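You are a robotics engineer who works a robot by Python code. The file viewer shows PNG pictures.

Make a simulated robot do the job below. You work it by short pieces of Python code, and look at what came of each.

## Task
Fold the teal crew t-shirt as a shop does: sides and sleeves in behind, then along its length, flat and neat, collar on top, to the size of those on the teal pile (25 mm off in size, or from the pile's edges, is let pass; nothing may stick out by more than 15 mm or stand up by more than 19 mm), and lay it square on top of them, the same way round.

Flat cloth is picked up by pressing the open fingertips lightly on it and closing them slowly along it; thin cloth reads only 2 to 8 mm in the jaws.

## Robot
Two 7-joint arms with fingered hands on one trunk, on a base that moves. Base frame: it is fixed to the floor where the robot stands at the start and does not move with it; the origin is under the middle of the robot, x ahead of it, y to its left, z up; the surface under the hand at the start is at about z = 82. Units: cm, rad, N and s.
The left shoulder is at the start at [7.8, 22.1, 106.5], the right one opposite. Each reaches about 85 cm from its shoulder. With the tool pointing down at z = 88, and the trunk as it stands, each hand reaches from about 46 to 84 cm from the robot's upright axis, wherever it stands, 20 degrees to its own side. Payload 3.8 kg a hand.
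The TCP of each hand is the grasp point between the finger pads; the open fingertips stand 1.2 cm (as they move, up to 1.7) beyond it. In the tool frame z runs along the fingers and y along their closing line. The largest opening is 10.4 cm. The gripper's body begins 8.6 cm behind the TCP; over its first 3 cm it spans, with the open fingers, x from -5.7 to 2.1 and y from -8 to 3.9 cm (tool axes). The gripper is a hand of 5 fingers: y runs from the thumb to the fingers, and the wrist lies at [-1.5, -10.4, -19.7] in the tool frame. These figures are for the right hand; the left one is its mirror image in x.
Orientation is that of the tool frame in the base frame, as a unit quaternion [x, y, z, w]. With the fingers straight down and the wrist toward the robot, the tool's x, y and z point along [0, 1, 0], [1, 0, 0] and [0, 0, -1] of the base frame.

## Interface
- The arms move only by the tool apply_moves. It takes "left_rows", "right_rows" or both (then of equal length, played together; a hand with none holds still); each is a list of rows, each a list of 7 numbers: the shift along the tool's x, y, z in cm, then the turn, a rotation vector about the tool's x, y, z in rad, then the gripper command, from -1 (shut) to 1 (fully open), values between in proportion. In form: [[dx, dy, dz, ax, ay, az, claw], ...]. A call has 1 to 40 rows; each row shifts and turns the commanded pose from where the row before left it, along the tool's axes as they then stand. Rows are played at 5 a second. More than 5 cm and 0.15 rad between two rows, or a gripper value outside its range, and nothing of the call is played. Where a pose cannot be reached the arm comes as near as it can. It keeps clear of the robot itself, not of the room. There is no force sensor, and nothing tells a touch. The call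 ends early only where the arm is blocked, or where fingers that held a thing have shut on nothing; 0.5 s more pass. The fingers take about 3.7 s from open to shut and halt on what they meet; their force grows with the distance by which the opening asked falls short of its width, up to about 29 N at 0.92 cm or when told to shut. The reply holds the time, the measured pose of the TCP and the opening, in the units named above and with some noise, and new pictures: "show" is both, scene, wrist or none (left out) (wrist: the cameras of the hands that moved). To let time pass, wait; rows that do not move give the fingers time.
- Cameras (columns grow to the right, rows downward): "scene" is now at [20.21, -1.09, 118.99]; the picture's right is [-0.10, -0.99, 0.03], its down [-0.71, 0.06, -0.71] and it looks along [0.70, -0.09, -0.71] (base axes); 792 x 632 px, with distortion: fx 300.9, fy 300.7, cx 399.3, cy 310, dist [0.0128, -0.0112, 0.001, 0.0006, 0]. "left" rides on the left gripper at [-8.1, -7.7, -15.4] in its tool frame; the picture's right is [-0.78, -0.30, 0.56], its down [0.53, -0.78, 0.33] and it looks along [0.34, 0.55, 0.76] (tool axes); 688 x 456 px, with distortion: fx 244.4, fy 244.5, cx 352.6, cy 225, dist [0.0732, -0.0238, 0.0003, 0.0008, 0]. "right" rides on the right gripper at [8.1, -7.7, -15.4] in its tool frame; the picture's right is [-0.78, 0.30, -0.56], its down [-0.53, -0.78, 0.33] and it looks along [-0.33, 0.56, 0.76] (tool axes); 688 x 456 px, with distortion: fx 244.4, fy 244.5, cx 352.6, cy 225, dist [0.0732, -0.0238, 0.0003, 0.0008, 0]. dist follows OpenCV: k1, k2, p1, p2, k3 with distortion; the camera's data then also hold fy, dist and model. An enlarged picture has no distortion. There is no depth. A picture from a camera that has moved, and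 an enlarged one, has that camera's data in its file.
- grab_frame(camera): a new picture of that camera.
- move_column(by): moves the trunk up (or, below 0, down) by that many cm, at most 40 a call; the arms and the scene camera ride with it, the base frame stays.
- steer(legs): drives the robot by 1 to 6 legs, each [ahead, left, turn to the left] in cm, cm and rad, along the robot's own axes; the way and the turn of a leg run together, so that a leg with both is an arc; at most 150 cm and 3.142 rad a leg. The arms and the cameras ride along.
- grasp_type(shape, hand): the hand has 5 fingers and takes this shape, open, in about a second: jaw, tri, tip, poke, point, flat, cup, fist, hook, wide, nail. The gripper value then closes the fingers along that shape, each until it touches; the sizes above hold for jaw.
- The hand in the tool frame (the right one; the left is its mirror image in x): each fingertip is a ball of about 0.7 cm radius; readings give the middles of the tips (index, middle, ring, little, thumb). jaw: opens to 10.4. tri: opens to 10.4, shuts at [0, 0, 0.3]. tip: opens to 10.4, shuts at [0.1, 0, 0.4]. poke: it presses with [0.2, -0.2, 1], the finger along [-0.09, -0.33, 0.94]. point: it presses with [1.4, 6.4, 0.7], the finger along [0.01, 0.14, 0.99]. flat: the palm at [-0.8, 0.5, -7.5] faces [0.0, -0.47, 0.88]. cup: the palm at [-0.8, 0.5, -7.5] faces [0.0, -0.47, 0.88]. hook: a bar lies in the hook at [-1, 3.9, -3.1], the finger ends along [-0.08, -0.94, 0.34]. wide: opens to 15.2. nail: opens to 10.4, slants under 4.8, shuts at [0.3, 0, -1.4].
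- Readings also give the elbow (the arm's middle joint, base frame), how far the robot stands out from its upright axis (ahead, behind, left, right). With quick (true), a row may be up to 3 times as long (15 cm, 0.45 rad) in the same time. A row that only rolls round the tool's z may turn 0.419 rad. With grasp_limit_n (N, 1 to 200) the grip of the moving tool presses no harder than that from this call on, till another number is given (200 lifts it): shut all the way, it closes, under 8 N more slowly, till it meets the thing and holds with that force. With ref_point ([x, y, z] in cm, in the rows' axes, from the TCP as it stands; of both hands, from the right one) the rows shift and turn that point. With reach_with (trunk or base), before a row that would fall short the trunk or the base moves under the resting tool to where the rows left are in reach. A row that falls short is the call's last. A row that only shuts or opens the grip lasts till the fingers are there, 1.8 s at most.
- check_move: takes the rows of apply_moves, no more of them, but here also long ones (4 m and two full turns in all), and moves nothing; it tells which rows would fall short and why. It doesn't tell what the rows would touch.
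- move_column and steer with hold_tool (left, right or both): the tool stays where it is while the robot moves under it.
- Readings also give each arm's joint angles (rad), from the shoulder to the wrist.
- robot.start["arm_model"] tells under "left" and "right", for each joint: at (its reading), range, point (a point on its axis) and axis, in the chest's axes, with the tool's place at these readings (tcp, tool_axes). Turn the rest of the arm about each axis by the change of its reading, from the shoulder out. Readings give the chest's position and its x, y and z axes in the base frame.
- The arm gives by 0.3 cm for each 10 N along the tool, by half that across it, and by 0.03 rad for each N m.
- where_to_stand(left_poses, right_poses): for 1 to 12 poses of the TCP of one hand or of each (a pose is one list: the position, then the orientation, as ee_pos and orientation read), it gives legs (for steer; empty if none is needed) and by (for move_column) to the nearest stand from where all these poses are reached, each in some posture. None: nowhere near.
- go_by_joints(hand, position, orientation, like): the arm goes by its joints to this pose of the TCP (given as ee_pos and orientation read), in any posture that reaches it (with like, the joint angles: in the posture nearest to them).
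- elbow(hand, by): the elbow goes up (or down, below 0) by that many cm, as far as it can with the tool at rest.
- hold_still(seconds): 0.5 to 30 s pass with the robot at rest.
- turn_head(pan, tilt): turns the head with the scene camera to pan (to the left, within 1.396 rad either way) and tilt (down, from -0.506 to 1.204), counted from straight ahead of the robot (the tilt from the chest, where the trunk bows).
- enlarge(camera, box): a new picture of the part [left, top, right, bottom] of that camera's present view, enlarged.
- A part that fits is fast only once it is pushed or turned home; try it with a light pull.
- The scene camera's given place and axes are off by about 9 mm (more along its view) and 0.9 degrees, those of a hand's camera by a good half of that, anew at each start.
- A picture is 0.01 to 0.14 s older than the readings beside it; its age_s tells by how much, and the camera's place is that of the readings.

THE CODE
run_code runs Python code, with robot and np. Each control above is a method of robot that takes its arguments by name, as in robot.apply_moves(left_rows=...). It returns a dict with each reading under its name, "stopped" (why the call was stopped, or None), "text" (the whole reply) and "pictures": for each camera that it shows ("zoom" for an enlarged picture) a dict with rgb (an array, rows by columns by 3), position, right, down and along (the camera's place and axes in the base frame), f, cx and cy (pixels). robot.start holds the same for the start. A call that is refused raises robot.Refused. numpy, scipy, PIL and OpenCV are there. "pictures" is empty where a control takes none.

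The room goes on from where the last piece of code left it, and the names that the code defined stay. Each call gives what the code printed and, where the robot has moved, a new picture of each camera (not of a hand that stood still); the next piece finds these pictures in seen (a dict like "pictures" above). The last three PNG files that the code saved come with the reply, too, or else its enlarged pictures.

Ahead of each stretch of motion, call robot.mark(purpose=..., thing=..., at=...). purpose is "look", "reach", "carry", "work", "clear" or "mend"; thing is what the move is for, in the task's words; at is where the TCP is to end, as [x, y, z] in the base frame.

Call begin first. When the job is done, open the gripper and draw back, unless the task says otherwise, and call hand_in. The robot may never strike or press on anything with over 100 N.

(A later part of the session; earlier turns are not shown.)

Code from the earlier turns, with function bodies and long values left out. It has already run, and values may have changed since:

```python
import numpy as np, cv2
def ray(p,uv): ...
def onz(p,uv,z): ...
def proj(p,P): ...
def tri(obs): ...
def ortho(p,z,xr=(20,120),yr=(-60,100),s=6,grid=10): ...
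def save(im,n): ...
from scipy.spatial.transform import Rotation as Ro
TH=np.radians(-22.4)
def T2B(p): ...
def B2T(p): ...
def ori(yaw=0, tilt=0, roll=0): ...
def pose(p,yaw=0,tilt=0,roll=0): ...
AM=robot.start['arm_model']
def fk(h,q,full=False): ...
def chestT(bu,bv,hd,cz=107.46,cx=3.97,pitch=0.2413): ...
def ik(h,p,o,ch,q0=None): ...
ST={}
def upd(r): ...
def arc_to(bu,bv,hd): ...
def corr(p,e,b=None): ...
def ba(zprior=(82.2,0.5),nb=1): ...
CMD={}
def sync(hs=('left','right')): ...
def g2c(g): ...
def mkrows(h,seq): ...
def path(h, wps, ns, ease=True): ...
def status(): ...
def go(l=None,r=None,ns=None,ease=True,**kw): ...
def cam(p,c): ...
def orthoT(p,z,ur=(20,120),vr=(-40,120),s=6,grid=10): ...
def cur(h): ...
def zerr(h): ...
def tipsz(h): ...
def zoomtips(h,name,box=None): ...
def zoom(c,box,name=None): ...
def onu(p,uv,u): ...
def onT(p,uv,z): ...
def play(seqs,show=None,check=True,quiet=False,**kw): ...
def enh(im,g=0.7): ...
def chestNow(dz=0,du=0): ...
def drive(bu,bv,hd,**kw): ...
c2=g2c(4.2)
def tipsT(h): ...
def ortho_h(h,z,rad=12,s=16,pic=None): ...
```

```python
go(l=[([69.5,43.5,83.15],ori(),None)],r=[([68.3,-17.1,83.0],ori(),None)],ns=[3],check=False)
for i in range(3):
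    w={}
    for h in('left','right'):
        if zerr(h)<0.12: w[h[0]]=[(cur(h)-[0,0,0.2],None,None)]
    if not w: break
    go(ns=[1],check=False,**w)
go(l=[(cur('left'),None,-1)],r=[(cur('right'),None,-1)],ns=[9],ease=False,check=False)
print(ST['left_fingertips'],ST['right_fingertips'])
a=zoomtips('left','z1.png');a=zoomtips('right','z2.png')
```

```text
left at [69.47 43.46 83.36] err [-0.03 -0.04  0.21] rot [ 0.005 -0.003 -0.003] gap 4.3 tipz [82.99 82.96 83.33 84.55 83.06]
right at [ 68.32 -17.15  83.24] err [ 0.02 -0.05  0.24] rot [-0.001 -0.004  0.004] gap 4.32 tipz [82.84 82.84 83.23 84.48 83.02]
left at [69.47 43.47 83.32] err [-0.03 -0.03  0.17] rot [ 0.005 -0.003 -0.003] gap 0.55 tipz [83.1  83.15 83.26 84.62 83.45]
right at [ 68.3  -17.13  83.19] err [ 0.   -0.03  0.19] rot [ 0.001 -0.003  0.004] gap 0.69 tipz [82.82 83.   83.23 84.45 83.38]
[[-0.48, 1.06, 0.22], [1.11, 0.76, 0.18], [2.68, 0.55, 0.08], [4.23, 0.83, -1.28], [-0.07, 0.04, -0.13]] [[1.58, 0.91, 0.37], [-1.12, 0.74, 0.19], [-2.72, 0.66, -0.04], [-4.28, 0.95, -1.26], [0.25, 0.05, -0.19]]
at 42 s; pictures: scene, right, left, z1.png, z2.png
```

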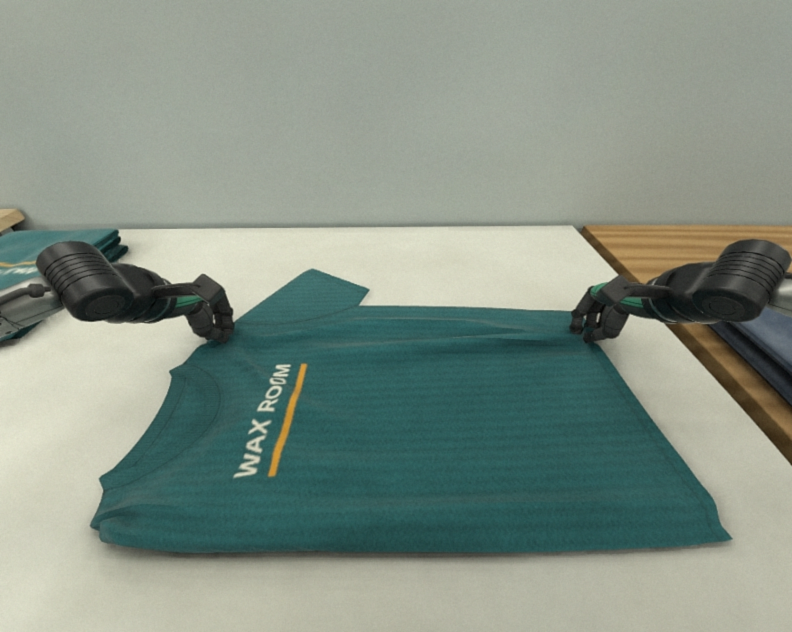

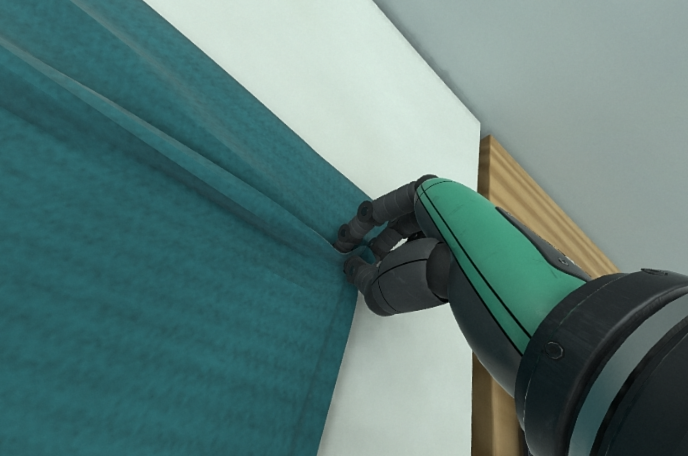

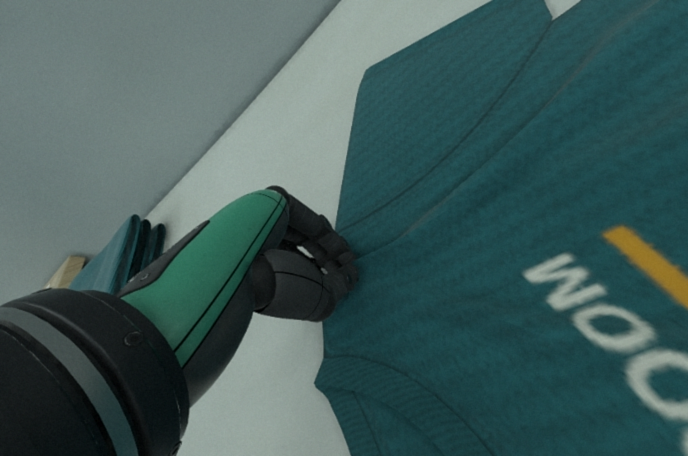

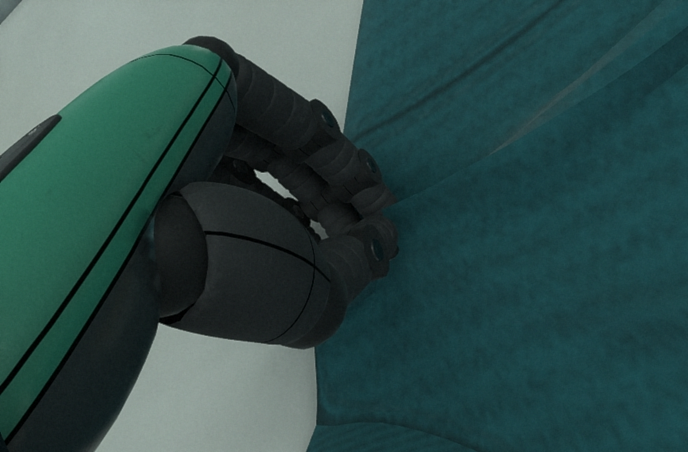

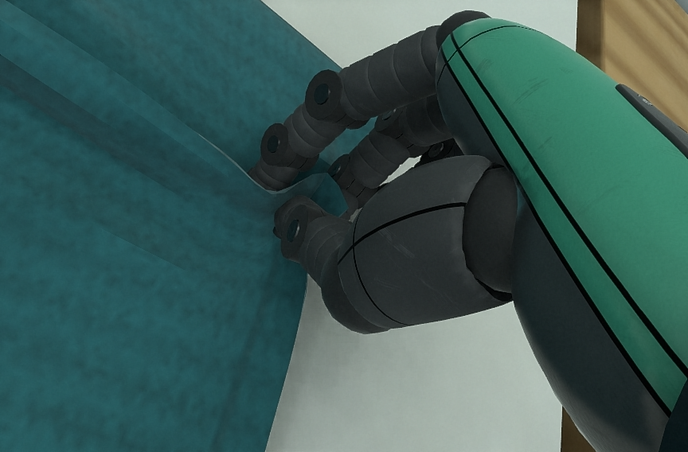

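```python
robot.mark(purpose='work',thing='teal crew t-shirt, turn face down with far side folded in behind',at=list(T2B([94,44,135])))
go(l=[([69.5,43.6,86],ori(),-1),([70.5,43.7,96],ori(0,4),-1)],r=[([68.3,-17.2,86],ori(),-1),([69.7,-17.3,96],ori(0,4),-1)],ns=[3,5])
print(ST['left_fingertips'],ST['right_fingertips'])
a=zoomtips('left','z1.png');a=zoomtips('right','z2.png')
```

```text
left at [70.46 43.63 96.08] err [-0.04 -0.07  0.08] rot [ 0.003 -0.002 -0.005] gap 0.12 tipz [95.77 95.86 96.05 97.23 96.26]
right at [ 69.68 -17.32  96.07] err [-0.02 -0.02  0.07] rot [ 0.001 -0.001  0.005] gap 0.05 tipz [95.73 95.73 96.12 97.25 96.19]
[[-0.91, 1.04, 0.38], [1.09, 0.41, 0.25], [2.72, 0.19, 0.05], [4.18, 0.34, -1.12], [-0.34, 0.1, -0.17]] [[0.66, 1.09, 0.42], [-1.17, 0.8, 0.4], [-2.66, 0.05, -0.05], [-4.33, 0.27, -1.17], [-0.02, 0.19, -0.11]]
at 45 s; pictures: scene, right, left, z1.png, z2.png
```

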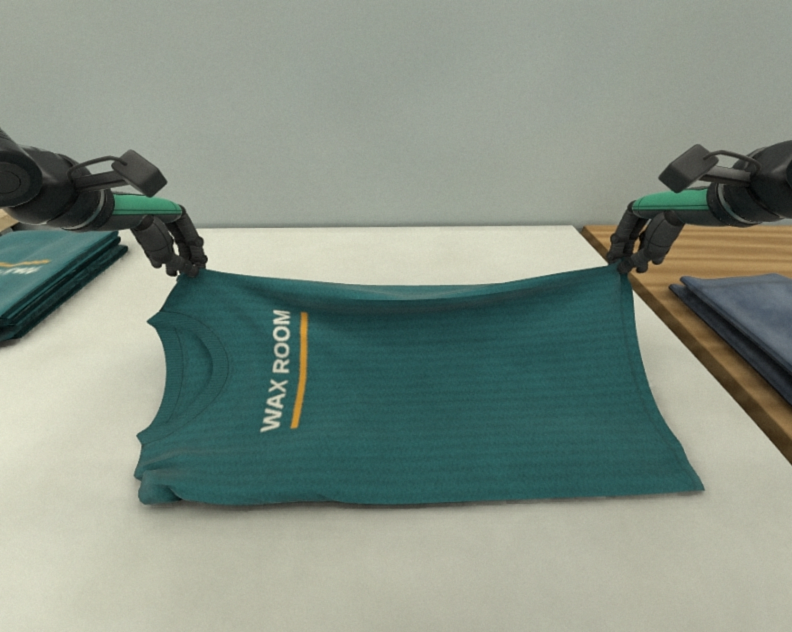

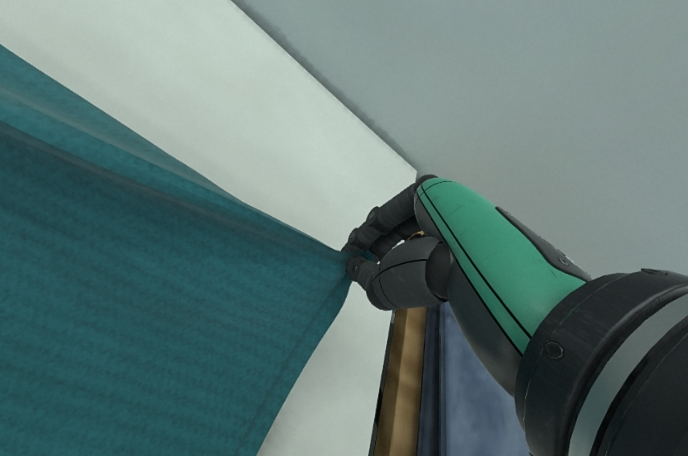

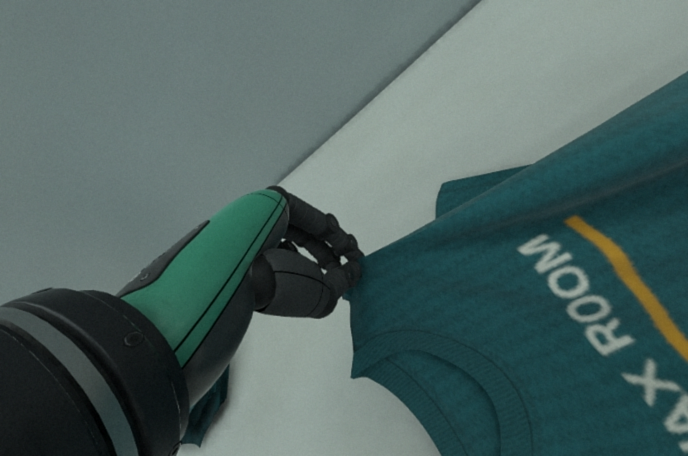

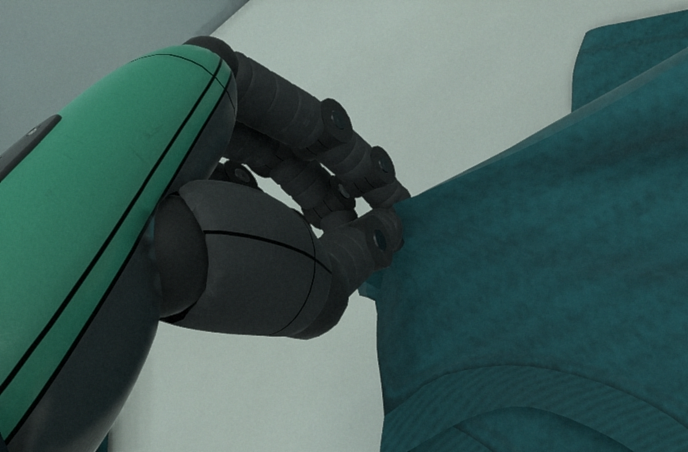

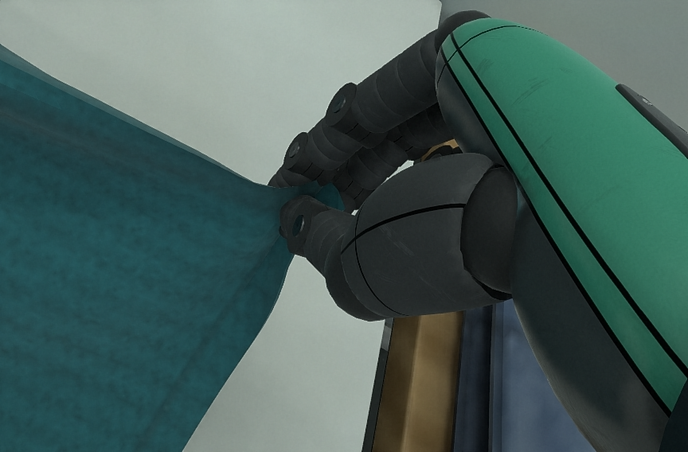

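```python
go(l=[([76,44.1,112],ori(0,15),-1),([86,44.2,128],ori(0,35),-1),([93.5,44.2,136],ori(0,48),-1)],
   r=[([75.7,-17.7,112],ori(0,15),-1),([86,-17.8,128],ori(0,35),-1),([93.5,-17.8,136],ori(0,48),-1)],ns=[8,9,7])
a=zoom('scene',[200,0,620,290],'z3.png')
```

```text
left at [ 93.36  43.96 135.97] err [-0.14 -0.24 -0.03] rot [ 0.003 -0.006  0.001] gap 0.12 tipz [136.38 136.11 136.09 136.98 136.12]
right at [ 93.55 -17.78 136.09] err [0.05 0.02 0.09] rot [ 0.004 -0.004  0.003] gap 0.02 tipz [136.63 136.41 136.15 137.05 136.3 ]
at 53 s; pictures: scene, right, left, z3.png
```

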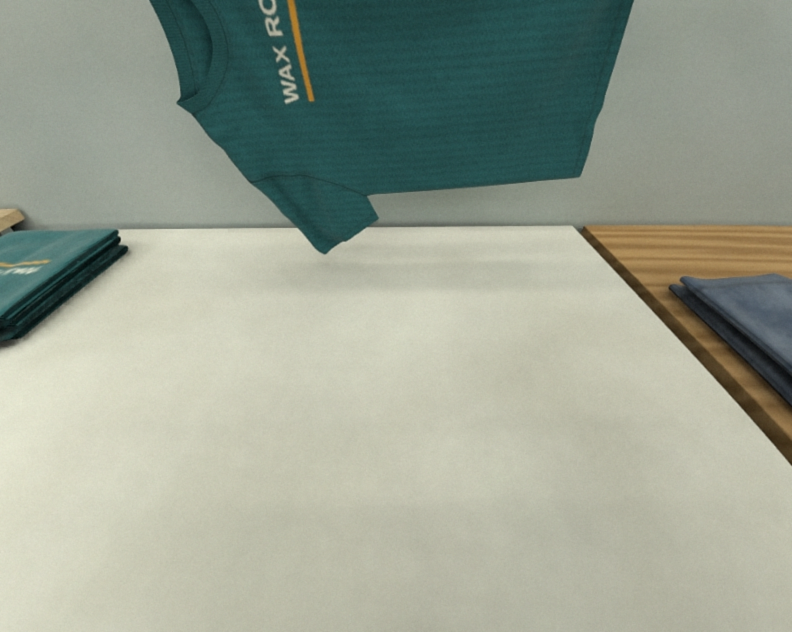

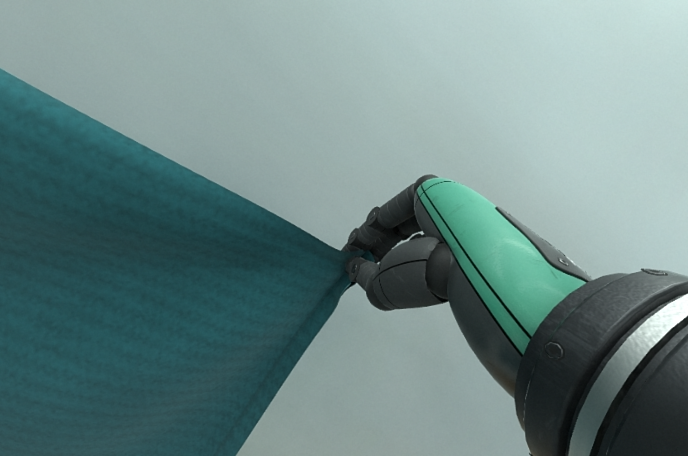

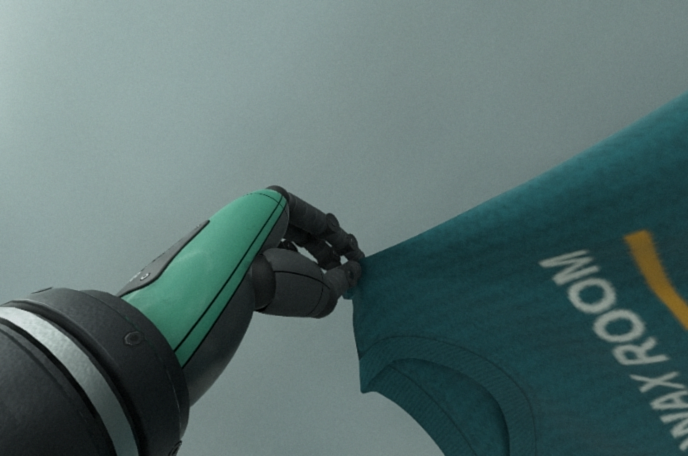

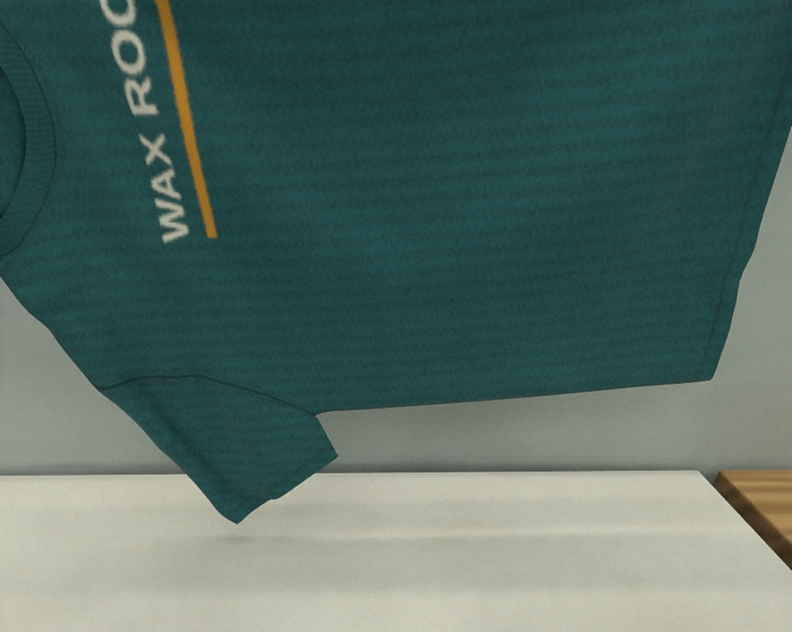

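```python
r=robot.grab_frame(camera='scene');a=r['pictures']['scene'];print(r['text'])
import time;time.sleep(0.5)
r=robot.grab_frame(camera='scene');b=r['pictures']['scene'];print(r['text'])
save(np.vstack([a['rgb'][:320],b['rgb'][:320]]),'z1.png')
print(onu(cam(b,'scene'),[(324,253),(378,218),(367,195),(580,176),(250,183),(177,102)],94).round(1))
```

```text
taken
taken
[[ 94.   30.8  84.4]
 [ 94.   18.2  92.6]
 [ 94.   20.1  97.4]
 [ 94.  -20.7 100.5]
 [ 94.   42.2  99.9]
 [ 94.   49.7 112.9]]
at 56 s; pictures: z1.png
```

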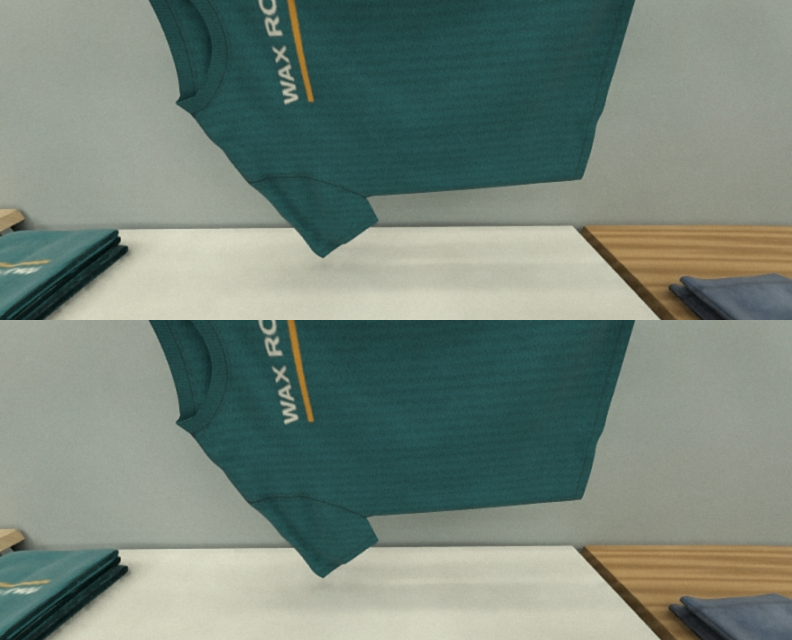

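```python
go(l=[([91,44.2,132.5],ori(0,44),-1),([76,44.2,119.5],ori(0,26),-1),([61,44.2,105.5],ori(0,10),-1)],
   r=[([91,-17.8,132.5],ori(0,44),-1),([76,-17.8,119.5],ori(0,26),-1),([61,-17.8,105.5],ori(0,10),-1)],ns=[3,9,10])
```

```text
left at [ 60.91  44.1  105.48] err [-0.09 -0.1  -0.02] rot [ 0.002 -0.005  0.002] gap 0.07 tipz [105.15 105.31 105.47 106.65 105.62]
right at [ 61.05 -17.86 105.59] err [ 0.05 -0.06  0.09] rot [0.001 0.    0.005] gap 0.02 tipz [105.37 105.34 105.65 106.79 105.73]
at 61 s; pictures: scene, right, left
```

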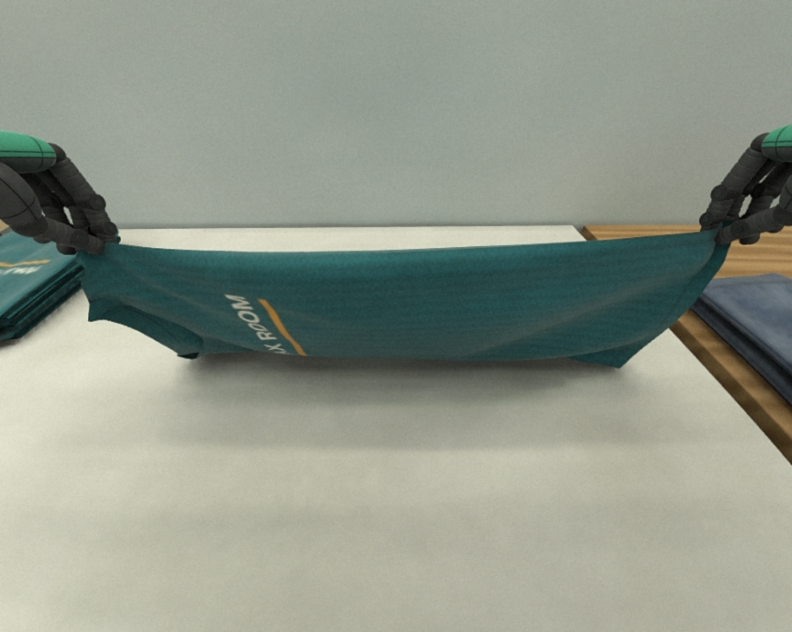

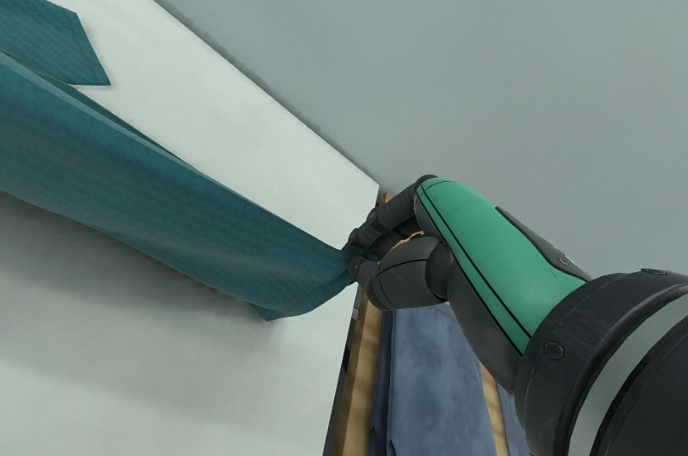

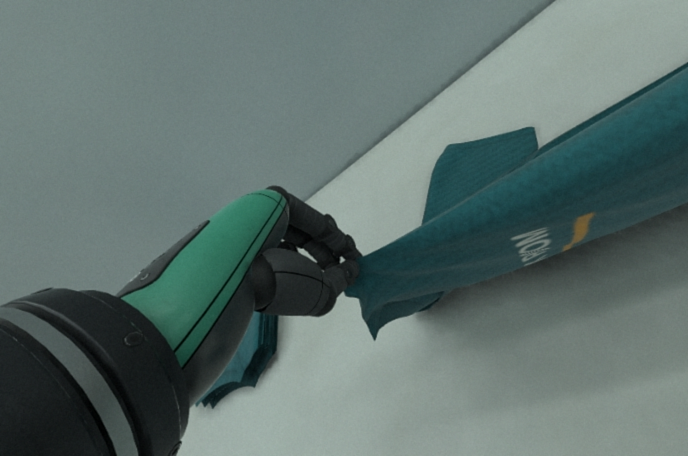

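```python
a=zoom('scene',[540,290,700,400],'z1.png')
print(onT(cam(seen['left'],'left'),[(446,146),(533,127),(538,149)],82).round(1))
r=drive(-6,14,0,hold_tool='both')
```

```text
[[93.8 28.8 82. ]
 [84.9 17.7 82. ]
 [80.4 19.9 82. ]]
base [-5.47 13.81] -0.29 None
left at [ 61.13  44.15 105.44] err [ 0.13 -0.05 -0.06] rot [ 0.    -0.002 -0.   ] gap 0.07 tipz [105.1  105.27 105.42 106.6  105.58]
right at [ 61.27 -17.9  105.49] err [ 0.27 -0.1  -0.01] rot [0.002 0.002 0.004] gap 0.02 tipz [105.26 105.09 105.54 106.68 105.63]
at 66 s; pictures: scene, z1.png
```

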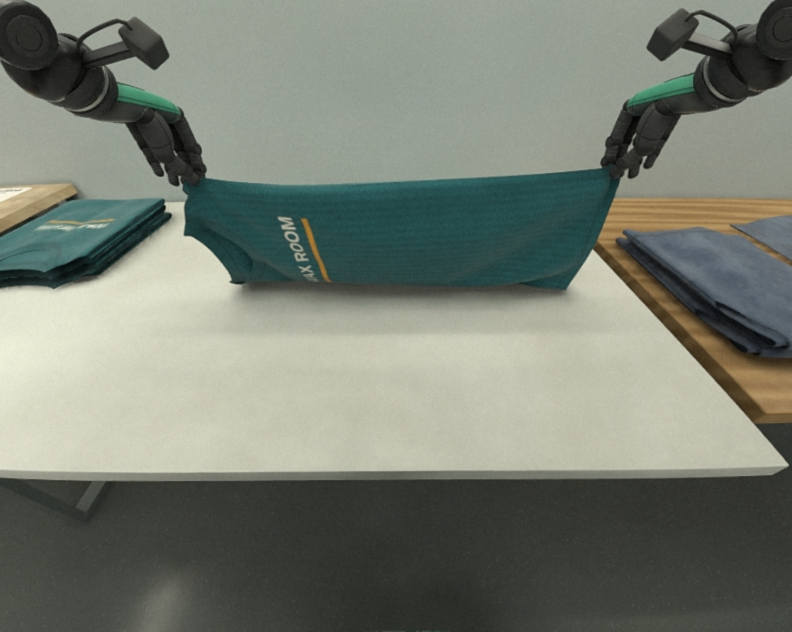

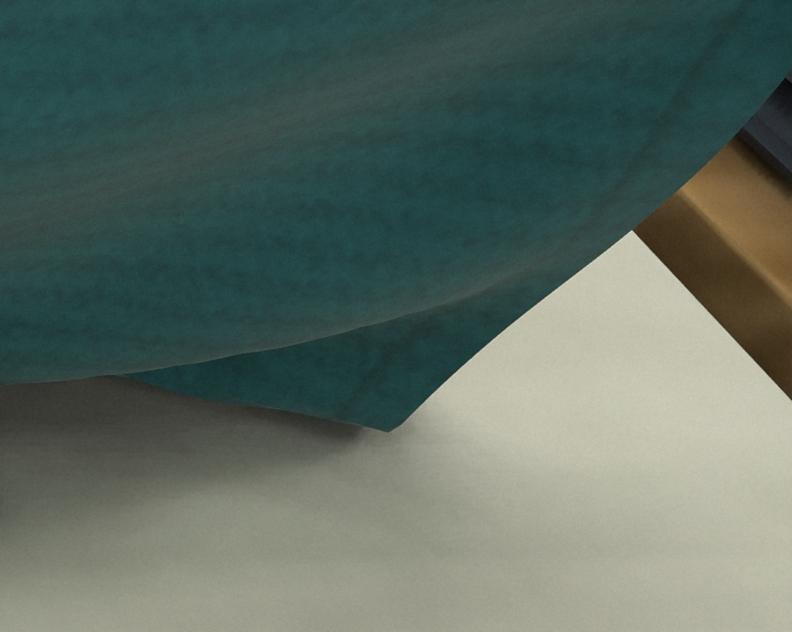

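```python
sync()
go(l=[([50,44.2,96],ori(0,8),-1),([42,44.1,87.5],ori(0,6),-1),([38,43.9,84.0],ori(0,4),-1)],
   r=[([50,-17.8,96],ori(0,8),-1),([42,-17.7,87.5],ori(0,6),-1),([38,-17.5,84.0],ori(0,4),-1)],ns=[7,6,4])
a=zoom('scene',[130,220,700,470],'z3.png')
```

```text
left at [37.9  43.93 84.02] err [-0.1   0.03  0.02] rot [ 0.001  0.002 -0.002] gap 0.07 tipz [83.55 83.8  83.98 85.16 84.13]
right at [ 37.98 -17.51  84.06] err [-0.02 -0.01  0.06] rot [ 0.004 -0.     0.002] gap 0.02 tipz [83.62 83.62 84.1  85.23 84.15]
at 71 s; pictures: scene, right, left, z3.png
```

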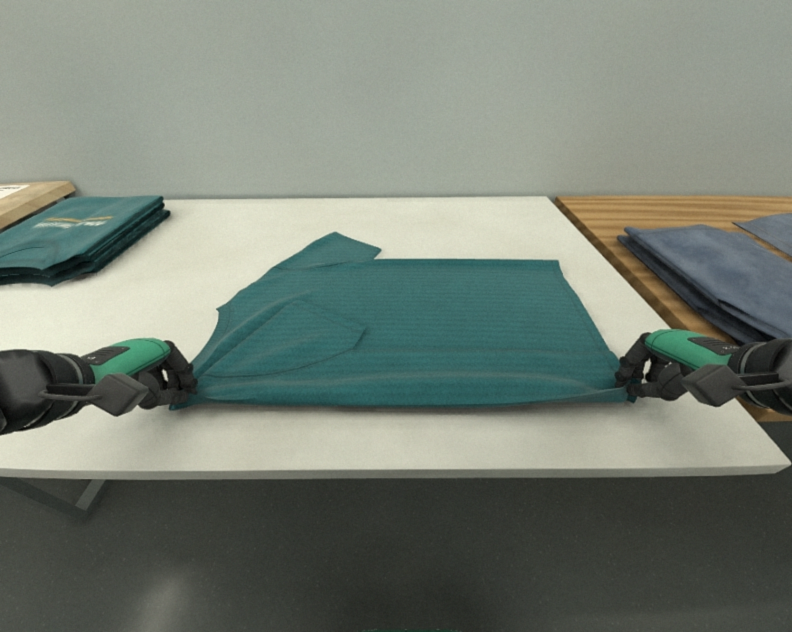

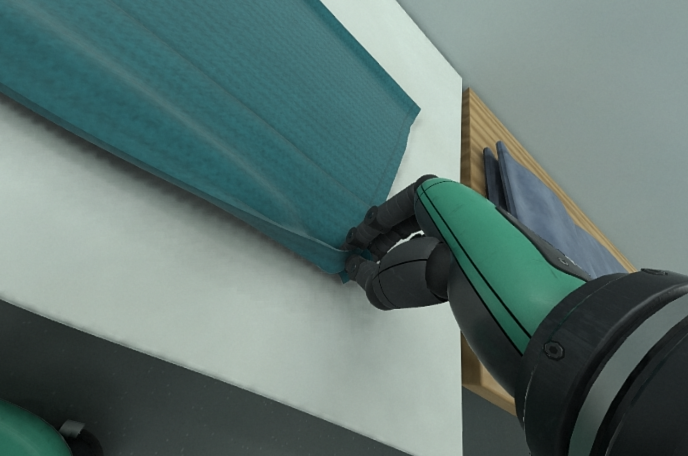

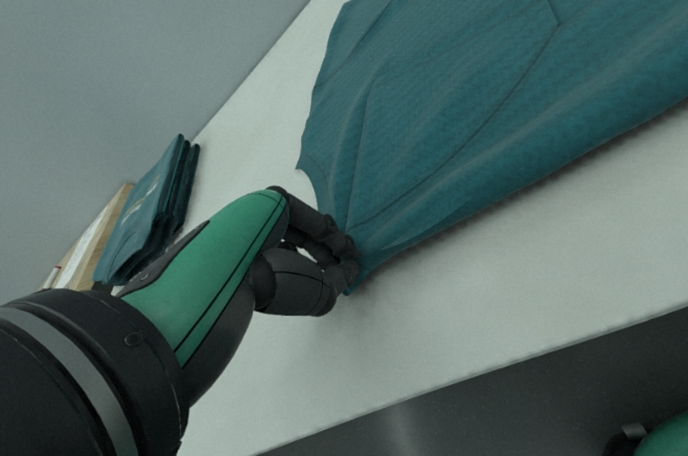

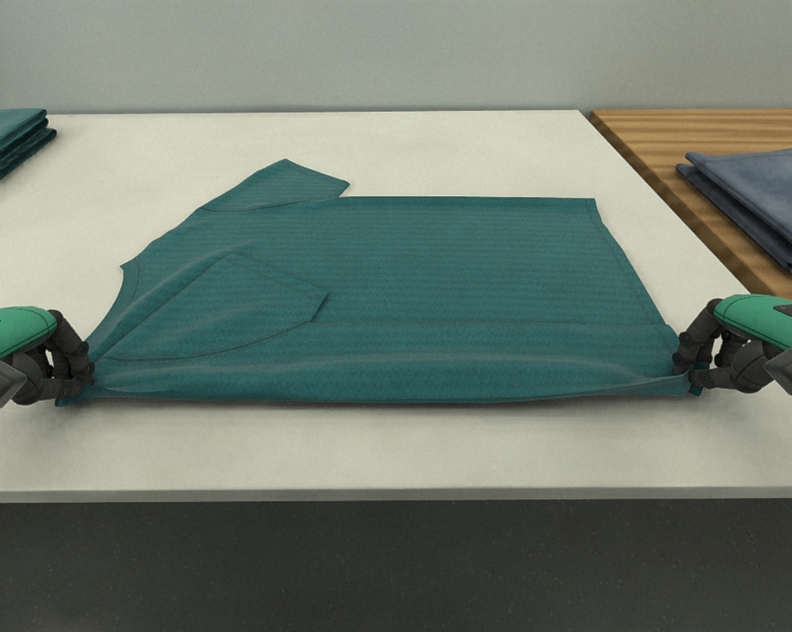

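```python
a=zoom('scene',[140,330,260,425],'z1.png');a=zoom('scene',[570,335,690,430],'z2.png')
save(orthoT(cam(seen['scene'],'scene'),82.2,(30,100),(-30,60),10,5),'o1.png')
```

```text
at 71 s; pictures: z1.png, z2.png, o1.png
```

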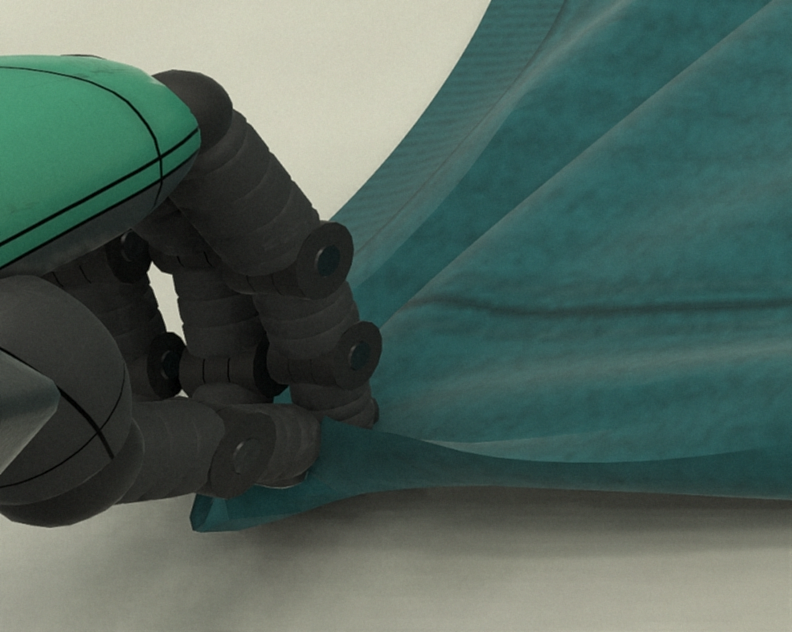

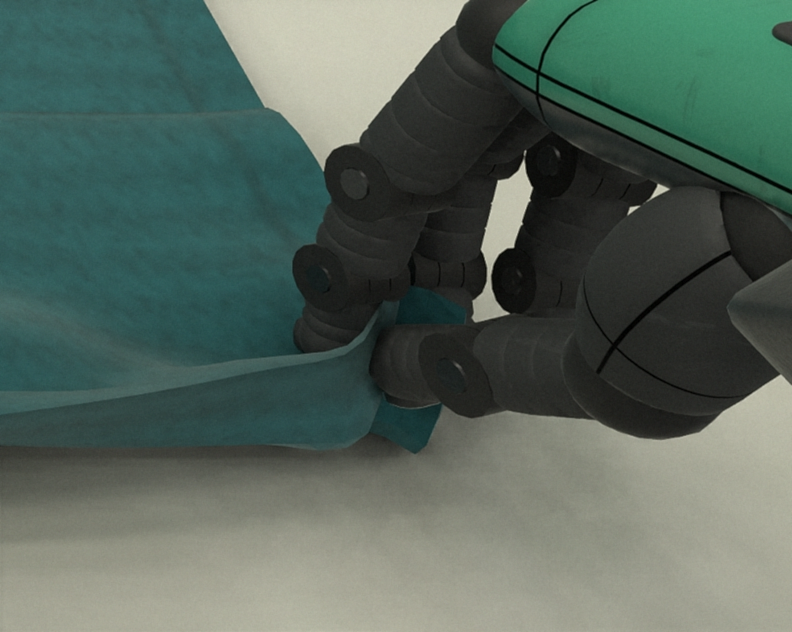

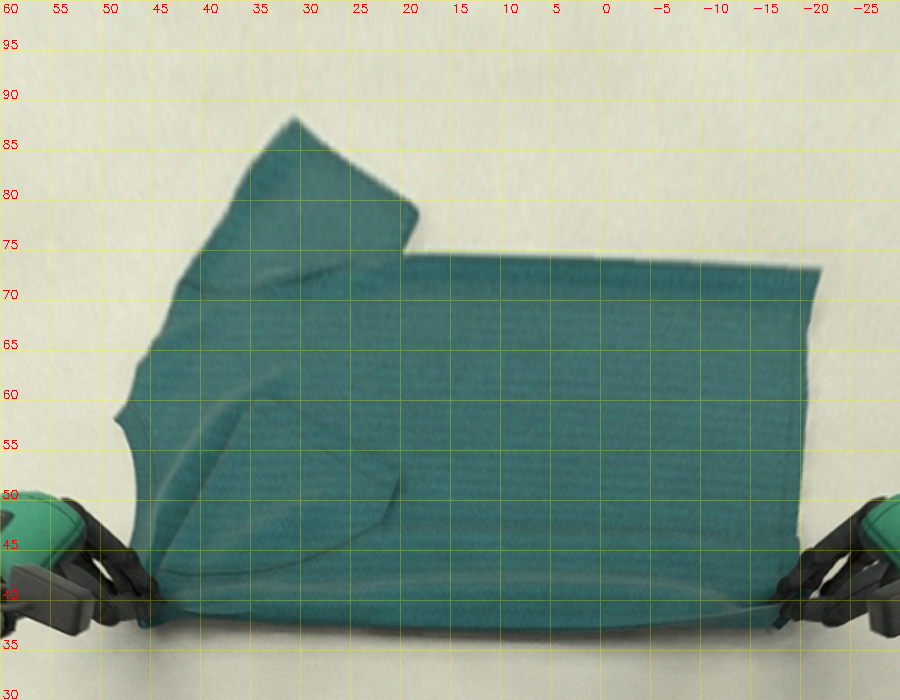

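```python
robot.mark(purpose='clear',thing='teal crew t-shirt',at=list(T2B([50,44,98])))
c3=g2c(3.4)
for tl in(-4,-8,-12,-16):
    sl=path('left',[([36.8,43.9,84.0],ori(0,tl/2),c3),([34,43.9,83.9],ori(0,tl),c3),([35,44.5,89],ori(0,tl),c3),([48,42,98],ori(0,0),c2)],[5,4,3,6],ease=False)
    sr=path('right',[([36.8,-17.5,83.9],ori(0,tl/2),c3),([34,-17.5,83.8],ori(0,tl),c3),([35,-18,89],ori(0,tl),c3),([48,-19,98],ori(0,0),c2)],[5,4,3,6],ease=False)
    t=robot.check_move(left_rows=mkrows('left',sl),right_rows=mkrows('right',sr))['text']
    if t.startswith('every'): break
print(tl,t[:100])
play({'left':sl,'right':sr})
```

```text
-4 every row is in reach
left fingertips at the last pose, as now bent (base frame): [[61.1, 19.5, 97.5
left at [47.88 41.94 98.12] err [-0.12 -0.06  0.12] rot [ 0.002 -0.001 -0.001] gap 4.09 tipz [97.69 97.66 98.15 99.29 97.84]
right at [ 47.86 -18.93  98.1 ] err [-0.14  0.07  0.1 ] rot [0.005 0.004 0.001] gap 4.19 tipz [97.75 97.71 98.11 99.28 97.88]
at 77 s; pictures: scene, right, left
```

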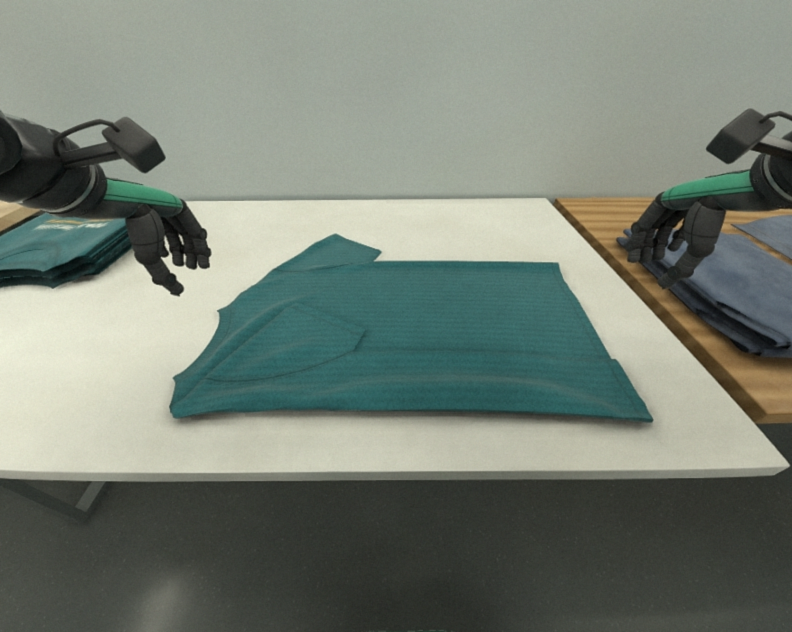

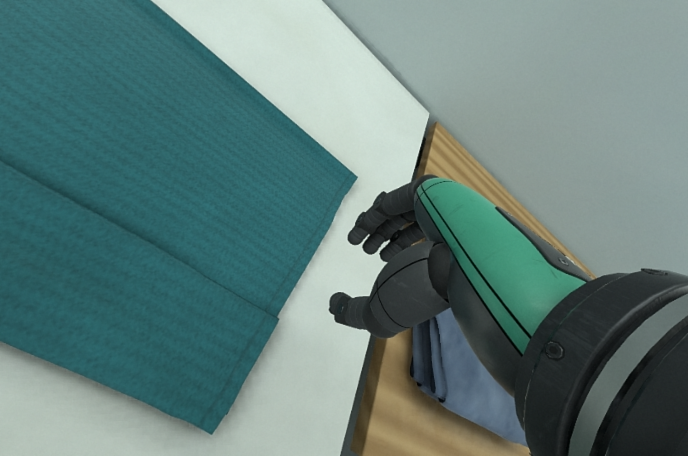

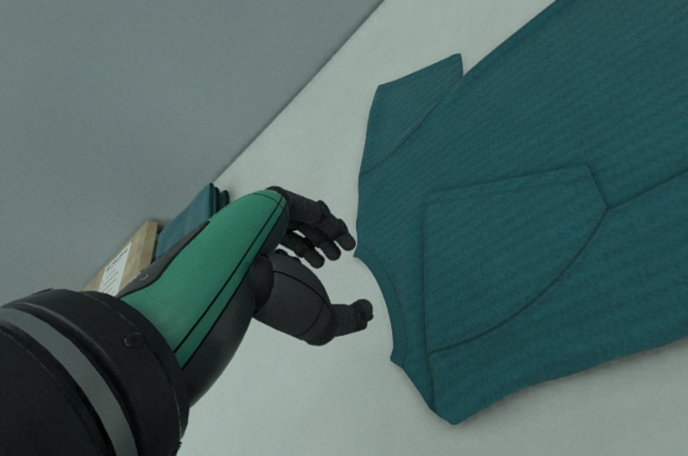

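```python
S8,L8,R8=cam(seen['scene'],'scene'),cam(seen['left'],'left'),cam(seen['right'],'right')
save(orthoT(S8,82.2,(30,100),(-30,60),10,5),'o1.png')
save(np.hstack([orthoT(L8,82.3,(30,100),(10,60),10,5),orthoT(R8,82.3,(30,100),(-30,10),10,5)]),'o2.png')
a=zoom('scene',[150,215,670,440],'z1.png')
for n,o in {'neckN':[(S8,(174,377)),(L8,(391,359))],'neckF':[(S8,(218,310)),(L8,(354,255))],'shfold':[(S8,(174,417)),(L8,(454,424))],'pit1':[(S8,(356,349)),(L8,(607,208))],'slv1':[(S8,(293,301)),(L8,(424,205))],
            'slvF':[(S8,(335,234)),(L8,(378,85))],'slvFb':[(S8,(382,251)),(L8,(460,54))],'hemF':[(S8,(558,263)),(R8,(357,177))],'hemfold':[(S8,(653,421)),(R8,(212,434))],'hem1':[(S8,(617,360)),(R8,(279,319))]}.items():
    X,e=tri(o);print(n,B2T(X).round(1),e)
```

```text
neckN [43.1 48.8 82. ] [np.float64(0.03), np.float64(0.03)]
neckF [58.3 48.7 82.1] [np.float64(0.11), np.float64(0.11)]
shfold [36.  44.4 83. ] [np.float64(0.07), np.float64(0.07)]
pit1 [47.9 21.6 82. ] [np.float64(0.22), np.float64(0.22)]
slv1 [59.  35.  82.9] [np.float64(0.72), np.float64(0.72)]
slvF [89.2 30.8 81.7] [np.float64(0.12), np.float64(0.12)]
slvFb [80.5 18.  81.3] [np.float64(0.05), np.float64(0.05)]
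hemF [ 70.9 -21.1  83.4] [np.float64(0.06), np.float64(0.06)]
hemfold [ 34.1 -18.4  83.1] [np.float64(0.05), np.float64(0.05)]
hem1 [ 44.6 -19.6  82.6] [np.float64(0.2), np.float64(0.2)]
at 77 s; pictures: o1.png, o2.png, z1.png
```

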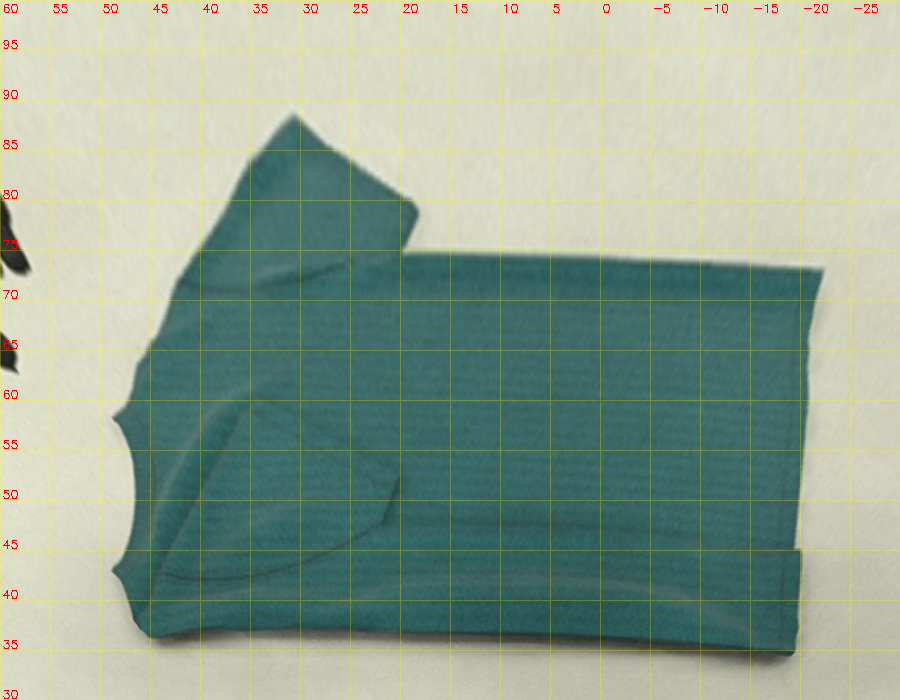

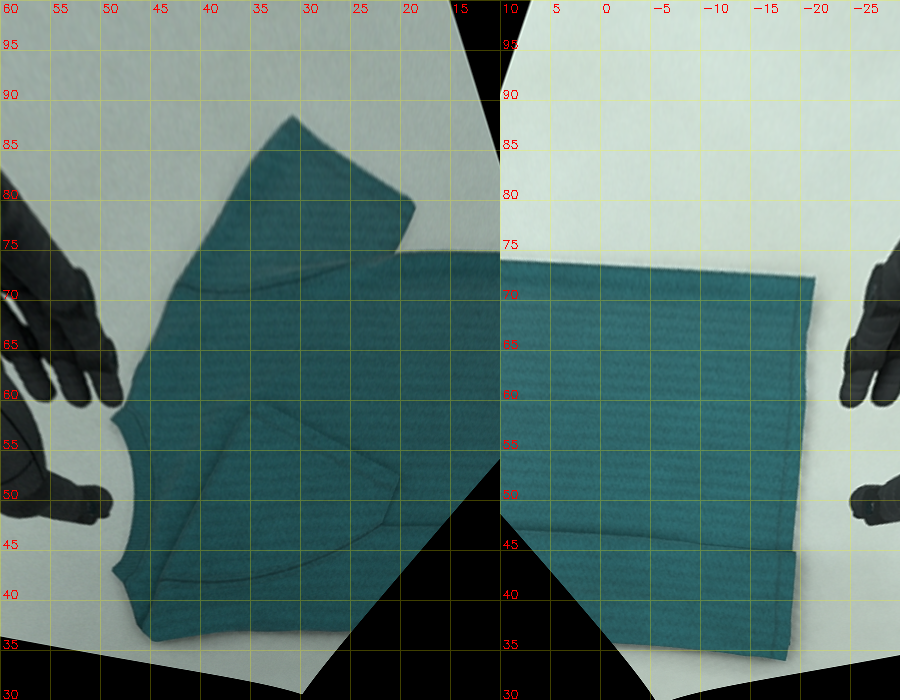

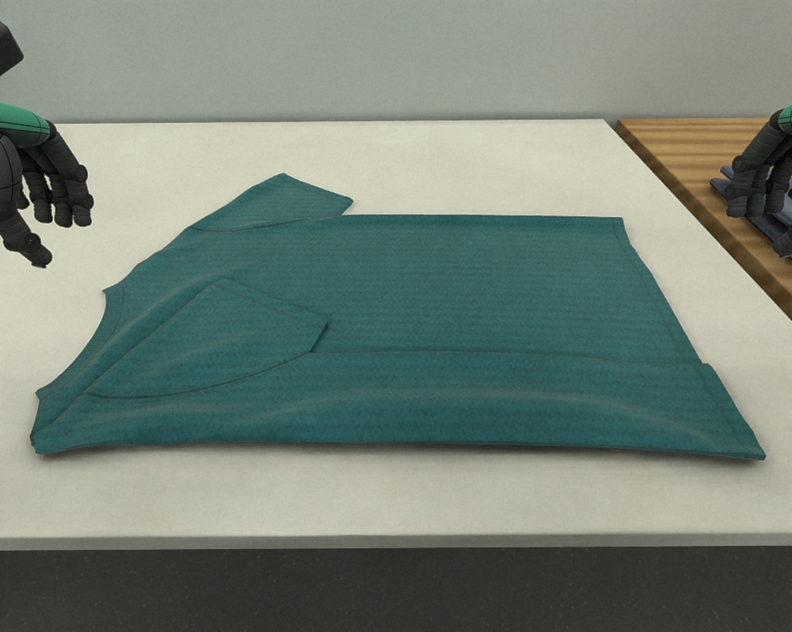

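```python
def chestAt(bu,bv,hd):
    x,y,h=ST['robot x, y, heading'];c=np.array(ST['chest position']);A=np.array(ST['chest axes']).T
    Rz=Ro.from_euler('z',TH+np.radians(hd)-h)
    return Rz.apply(c-[x,y,0])+T2B([bu,bv,0]),Rz.as_matrix()@A
def margin(h,q):
    rg=np.array(AM[h]['range']);return np.minimum(q-rg[:,0],rg[:,1]-q)
for bu,bv in((3,8),(4,8),(5,8),(4,4),(6,2)):
    ch=chestAt(bu,bv,0);print(bu,bv)
    for h,p,tl in[('left',[84.3,30.5,83.2],0),('left',[64,31,100],0),('left',[46,32,84],0),('left',[42,32,84],-8),('right',[69,-18.5,83.2],0),('right',[53,-18,84],0)]:
        q,e=ik(h,p,ori(0,tl),ch,ST[h+'_joint angles']);print('  ',h,p,q.round(2),round(e,2))
```

```text
3 8
   left [84.3, 30.5, 83.2] [-1.1   2.52  0.99  1.15  1.44 -0.51  0.76] 7.06
   left [64, 31, 100] [-0.28  2.52  0.5   1.72  1.9  -0.75  0.76] 0.0
   left [46, 32, 84] [-0.08  2.14  0.1   2.46  0.98 -0.76  1.47] 0.62
   left [42, 32, 84] [ 0.    2.52 -0.01  2.46  1.35 -0.47  1.38] 1.47
   right [69, -18.5, 83.2] [ 1.79  0.95 -1.67  1.54  1.14 -0.95  0.76] 0.0
   right [53, -18, 84] [ 1.84  1.39 -1.72  2.23  0.97 -1.08  1.01] 0.0
4 8
   left [84.3, 30.5, 83.2] [-1.1   2.52  1.    1.16  1.44 -0.53  0.75] 6.3
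   left [64, 31, 100] [-0.23  2.52  0.47  1.76  1.91 -0.74  0.77] 0.0
   left [46, 32, 84] [-0.05  2.25  0.05  2.46  1.01 -0.67  1.5 ] 1.33
   left [42, 32, 84] [ 0.01  2.52 -0.02  2.46  1.42 -0.46  1.31] 2.14
   right [69, -18.5, 83.2] [ 1.79  0.98 -1.67  1.59  1.12 -0.96  0.78] 0.0
   right [53, -18, 84] [ 1.85  1.41 -1.72  2.27  0.96 -1.09  1.02] 0.0
5 8
   left [84.3, 30.5, 83.2] [-1.1   2.52  1.    1.17  1.44 -0.56  0.75] 5.55
   left [64, 31, 100] [-0.2   2.51  0.45  1.81  1.9  -0.73  0.79] 0.0
   left [46, 32, 84] [-0.03  2.33  0.02  2.46  1.05 -0.6   1.52] 2.04
   left [42, 32, 84] [ 0.02  2.52 -0.03  2.46  1.49 -0.46  1.24] 2.82
   right [69, -18.5, 83.2] [ 1.8   1.01 -1.67  1.64  1.11 -0.97  0.8 ] 0.0
   right [53, -18, 84] [ 1.85  1.44 -1.73  2.31  0.96 -1.1   1.02] 0.0
4 4
   left [84.3, 30.5, 83.2] [-1.1   2.52  0.96  1.08  1.57 -0.52  0.6 ] 5.4
   left [64, 31, 100] [-0.21  2.43  0.43  1.74  1.91 -0.75  0.66] 0.0
   left [46, 32, 84] [ 0.19  2.08 -0.21  2.46  1.01 -0.68  1.28] 0.72
   left [42, 32, 84] [ 0.12  2.51 -0.22  2.46  1.42 -0.36  1.17] 1.53
   right [69, -18.5, 83.2] [ 1.79  0.9  -1.67  1.61  1.07 -1.    0.88] 0.0
   right [53, -18, 84] [ 1.83  1.3  -1.7   2.29  0.92 -1.16  1.14] 0.0
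6 2
   left [84.3, 30.5, 83.2] [-1.1   2.52  0.95  1.04  1.66 -0.56  0.51] 3.51
   left [64, 31, 100] [-0.13  2.35  0.37  1.81  1.88 -0.76  0.65] 0.0
   left [46, 32, 84] [ 0.32  2.18 -0.39  2.46  1.1  -0.54  1.19] 1.57
   left [42, 32, 84] [ 0.2   2.52 -0.36  2.46  1.6  -0.31  0.9 ] 2.33
   right [69, -18.5, 83.2] [ 1.79  0.92 -1.67  1.71  1.03 -1.05  0.97] 0.0
   right [53, -18, 84] [ 1.82  1.28 -1.7   2.36  0.89 -1.22  1.22] 0.0
at 77 s; pictures: none, as the robot has not moved
```

```python
print(ST['left_joint angles'],B2T(ST['left_elbow']),ST['right_joint angles'],B2T(ST['right_elbow']))
sync()
for du in(9,11):
    sl=path('left',[([84.3-du,30.5+5,90],ori(),c2),([84.3-du,30.5+5,83.2],ori(),c2)],[12,3])
    print(robot.check_move(left_rows=mkrows('left',sl))['text'][:400])
QL=np.array([1.74,1.27,-1.6,1.89,1.09,-0.98,0.77])
for bu,bv in((3,8),(4,8),(5,8),(4,4),(6,2)):
    ch=chestAt(bu,bv,0);print(bu,bv)
    for h,p,tl in[('left',[84.3,30.5,83.2],0),('left',[64,31,100],0),('left',[46,32,84],0),('left',[42,32,84],-8)]:
        q,e=ik(h,p,ori(0,tl),ch,QL);print('  ',h,p,q.round(2),round(e,2))
```

```text
[0.044, 2.3, 0.241, 2.035, 1.761, -0.744, 0.784] [  8.7971833   57.38204916 126.01      ] [2.077, 1.384, -1.541, 1.976, 1.375, -1.286, 0.616] [  9.87892934 -36.38048454 109.3       ]
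left hand would fall short: row 7, 8, 9, 10, 11, 15 (row 7: joint 1, 2 at its end (1 is at the shoulder); short by 0.9 cm and 0.0 rad; the last pose is in reach with the trunk moved by -15.0 cm; with reach_with the robot looks for a place from which the rows are in reach)
left fingertips at the last pose, as now bent (base frame): [[85.5, 2.5, 82.7], [86.2, 4.1, 82.7], [86.8, 5.5, 83.1], [87.7, 6.
left hand would fall short: row 8, 9, 10, 11, 15 (row 8: joint 1, 2 at its end (1 is at the shoulder); short by 1.3 cm and 0.0 rad; another posture of the arm reaches the last pose; with reach_with the robot looks for a place from which the rows are in reach)
left fingertips at the last pose, as now bent (base frame): [[83.6, 3.3, 82.7], [84.3, 4.8, 82.7], [84.9, 6.3, 83.1], [85.8, 7.7, 84.3], [78
3 8
   left [84.3, 30.5, 83.2] [ 1.72  0.12 -1.37  0.19  1.31 -0.84  0.09] 0.97
   left [64, 31, 100] [ 2.01  0.96 -1.47  1.72  1.28 -1.35  0.77] 0.0
   left [46, 32, 84] [ 1.57  1.48 -1.45  2.46  0.92 -1.19  1.1 ] 0.62
   left [42, 32, 84] [ 1.49  1.49 -1.32  2.46  1.13 -1.29  1.02] 1.47
4 8
   left [84.3, 30.5, 83.2] [ 1.72  0.13 -1.38  0.19  1.33 -0.87  0.08] 0.25
   left [64, 31, 100] [ 2.01  0.99 -1.47  1.76  1.28 -1.36  0.79] 0.0
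   left [46, 32, 84] [ 1.46  1.49 -1.33  2.46  0.95 -1.2   1.08] 1.33
   left [42, 32, 84] [ 1.43  1.5  -1.25  2.46  1.16 -1.31  1.  ] 2.14
5 8
   left [84.3, 30.5, 83.2] [ 1.71  0.28 -1.46  0.48  1.3  -0.9   0.25] 0.0
   left [64, 31, 100] [ 2.02  1.01 -1.46  1.81  1.29 -1.37  0.81] 0.0
   left [46, 32, 84] [ 1.39  1.5  -1.26  2.46  0.99 -1.21  1.06] 2.04
   left [42, 32, 84] [ 1.38  1.5  -1.2   2.46  1.19 -1.31  0.99] 2.82
4 4
   left [84.3, 30.5, 83.2] [ 1.72  0.19 -1.35  0.19  1.35 -0.86 -0.  ] 0.42
   left [64, 31, 100] [ 2.    1.07 -1.45  1.74  1.31 -1.34  0.69] 0.0
   left [46, 32, 84] [ 1.52  1.65 -1.41  2.46  0.99 -1.07  0.97] 0.72
   left [42, 32, 84] [ 1.41  1.67 -1.26  2.46  1.2  -1.17  0.87] 1.53
6 2
   left [84.3, 30.5, 83.2] [ 1.7   0.43 -1.45  0.58  1.34 -0.9   0.19] 0.0
   left [64, 31, 100] [ 2.    1.16 -1.44  1.81  1.33 -1.34  0.67] 0.0
   left [46, 32, 84] [ 1.35  1.77 -1.26  2.46  1.09 -0.97  0.87] 1.57
   left [42, 32, 84] [ 1.28  1.8  -1.14  2.46  1.3  -1.08  0.77] 2.33
at 77 s; pictures: scene
```

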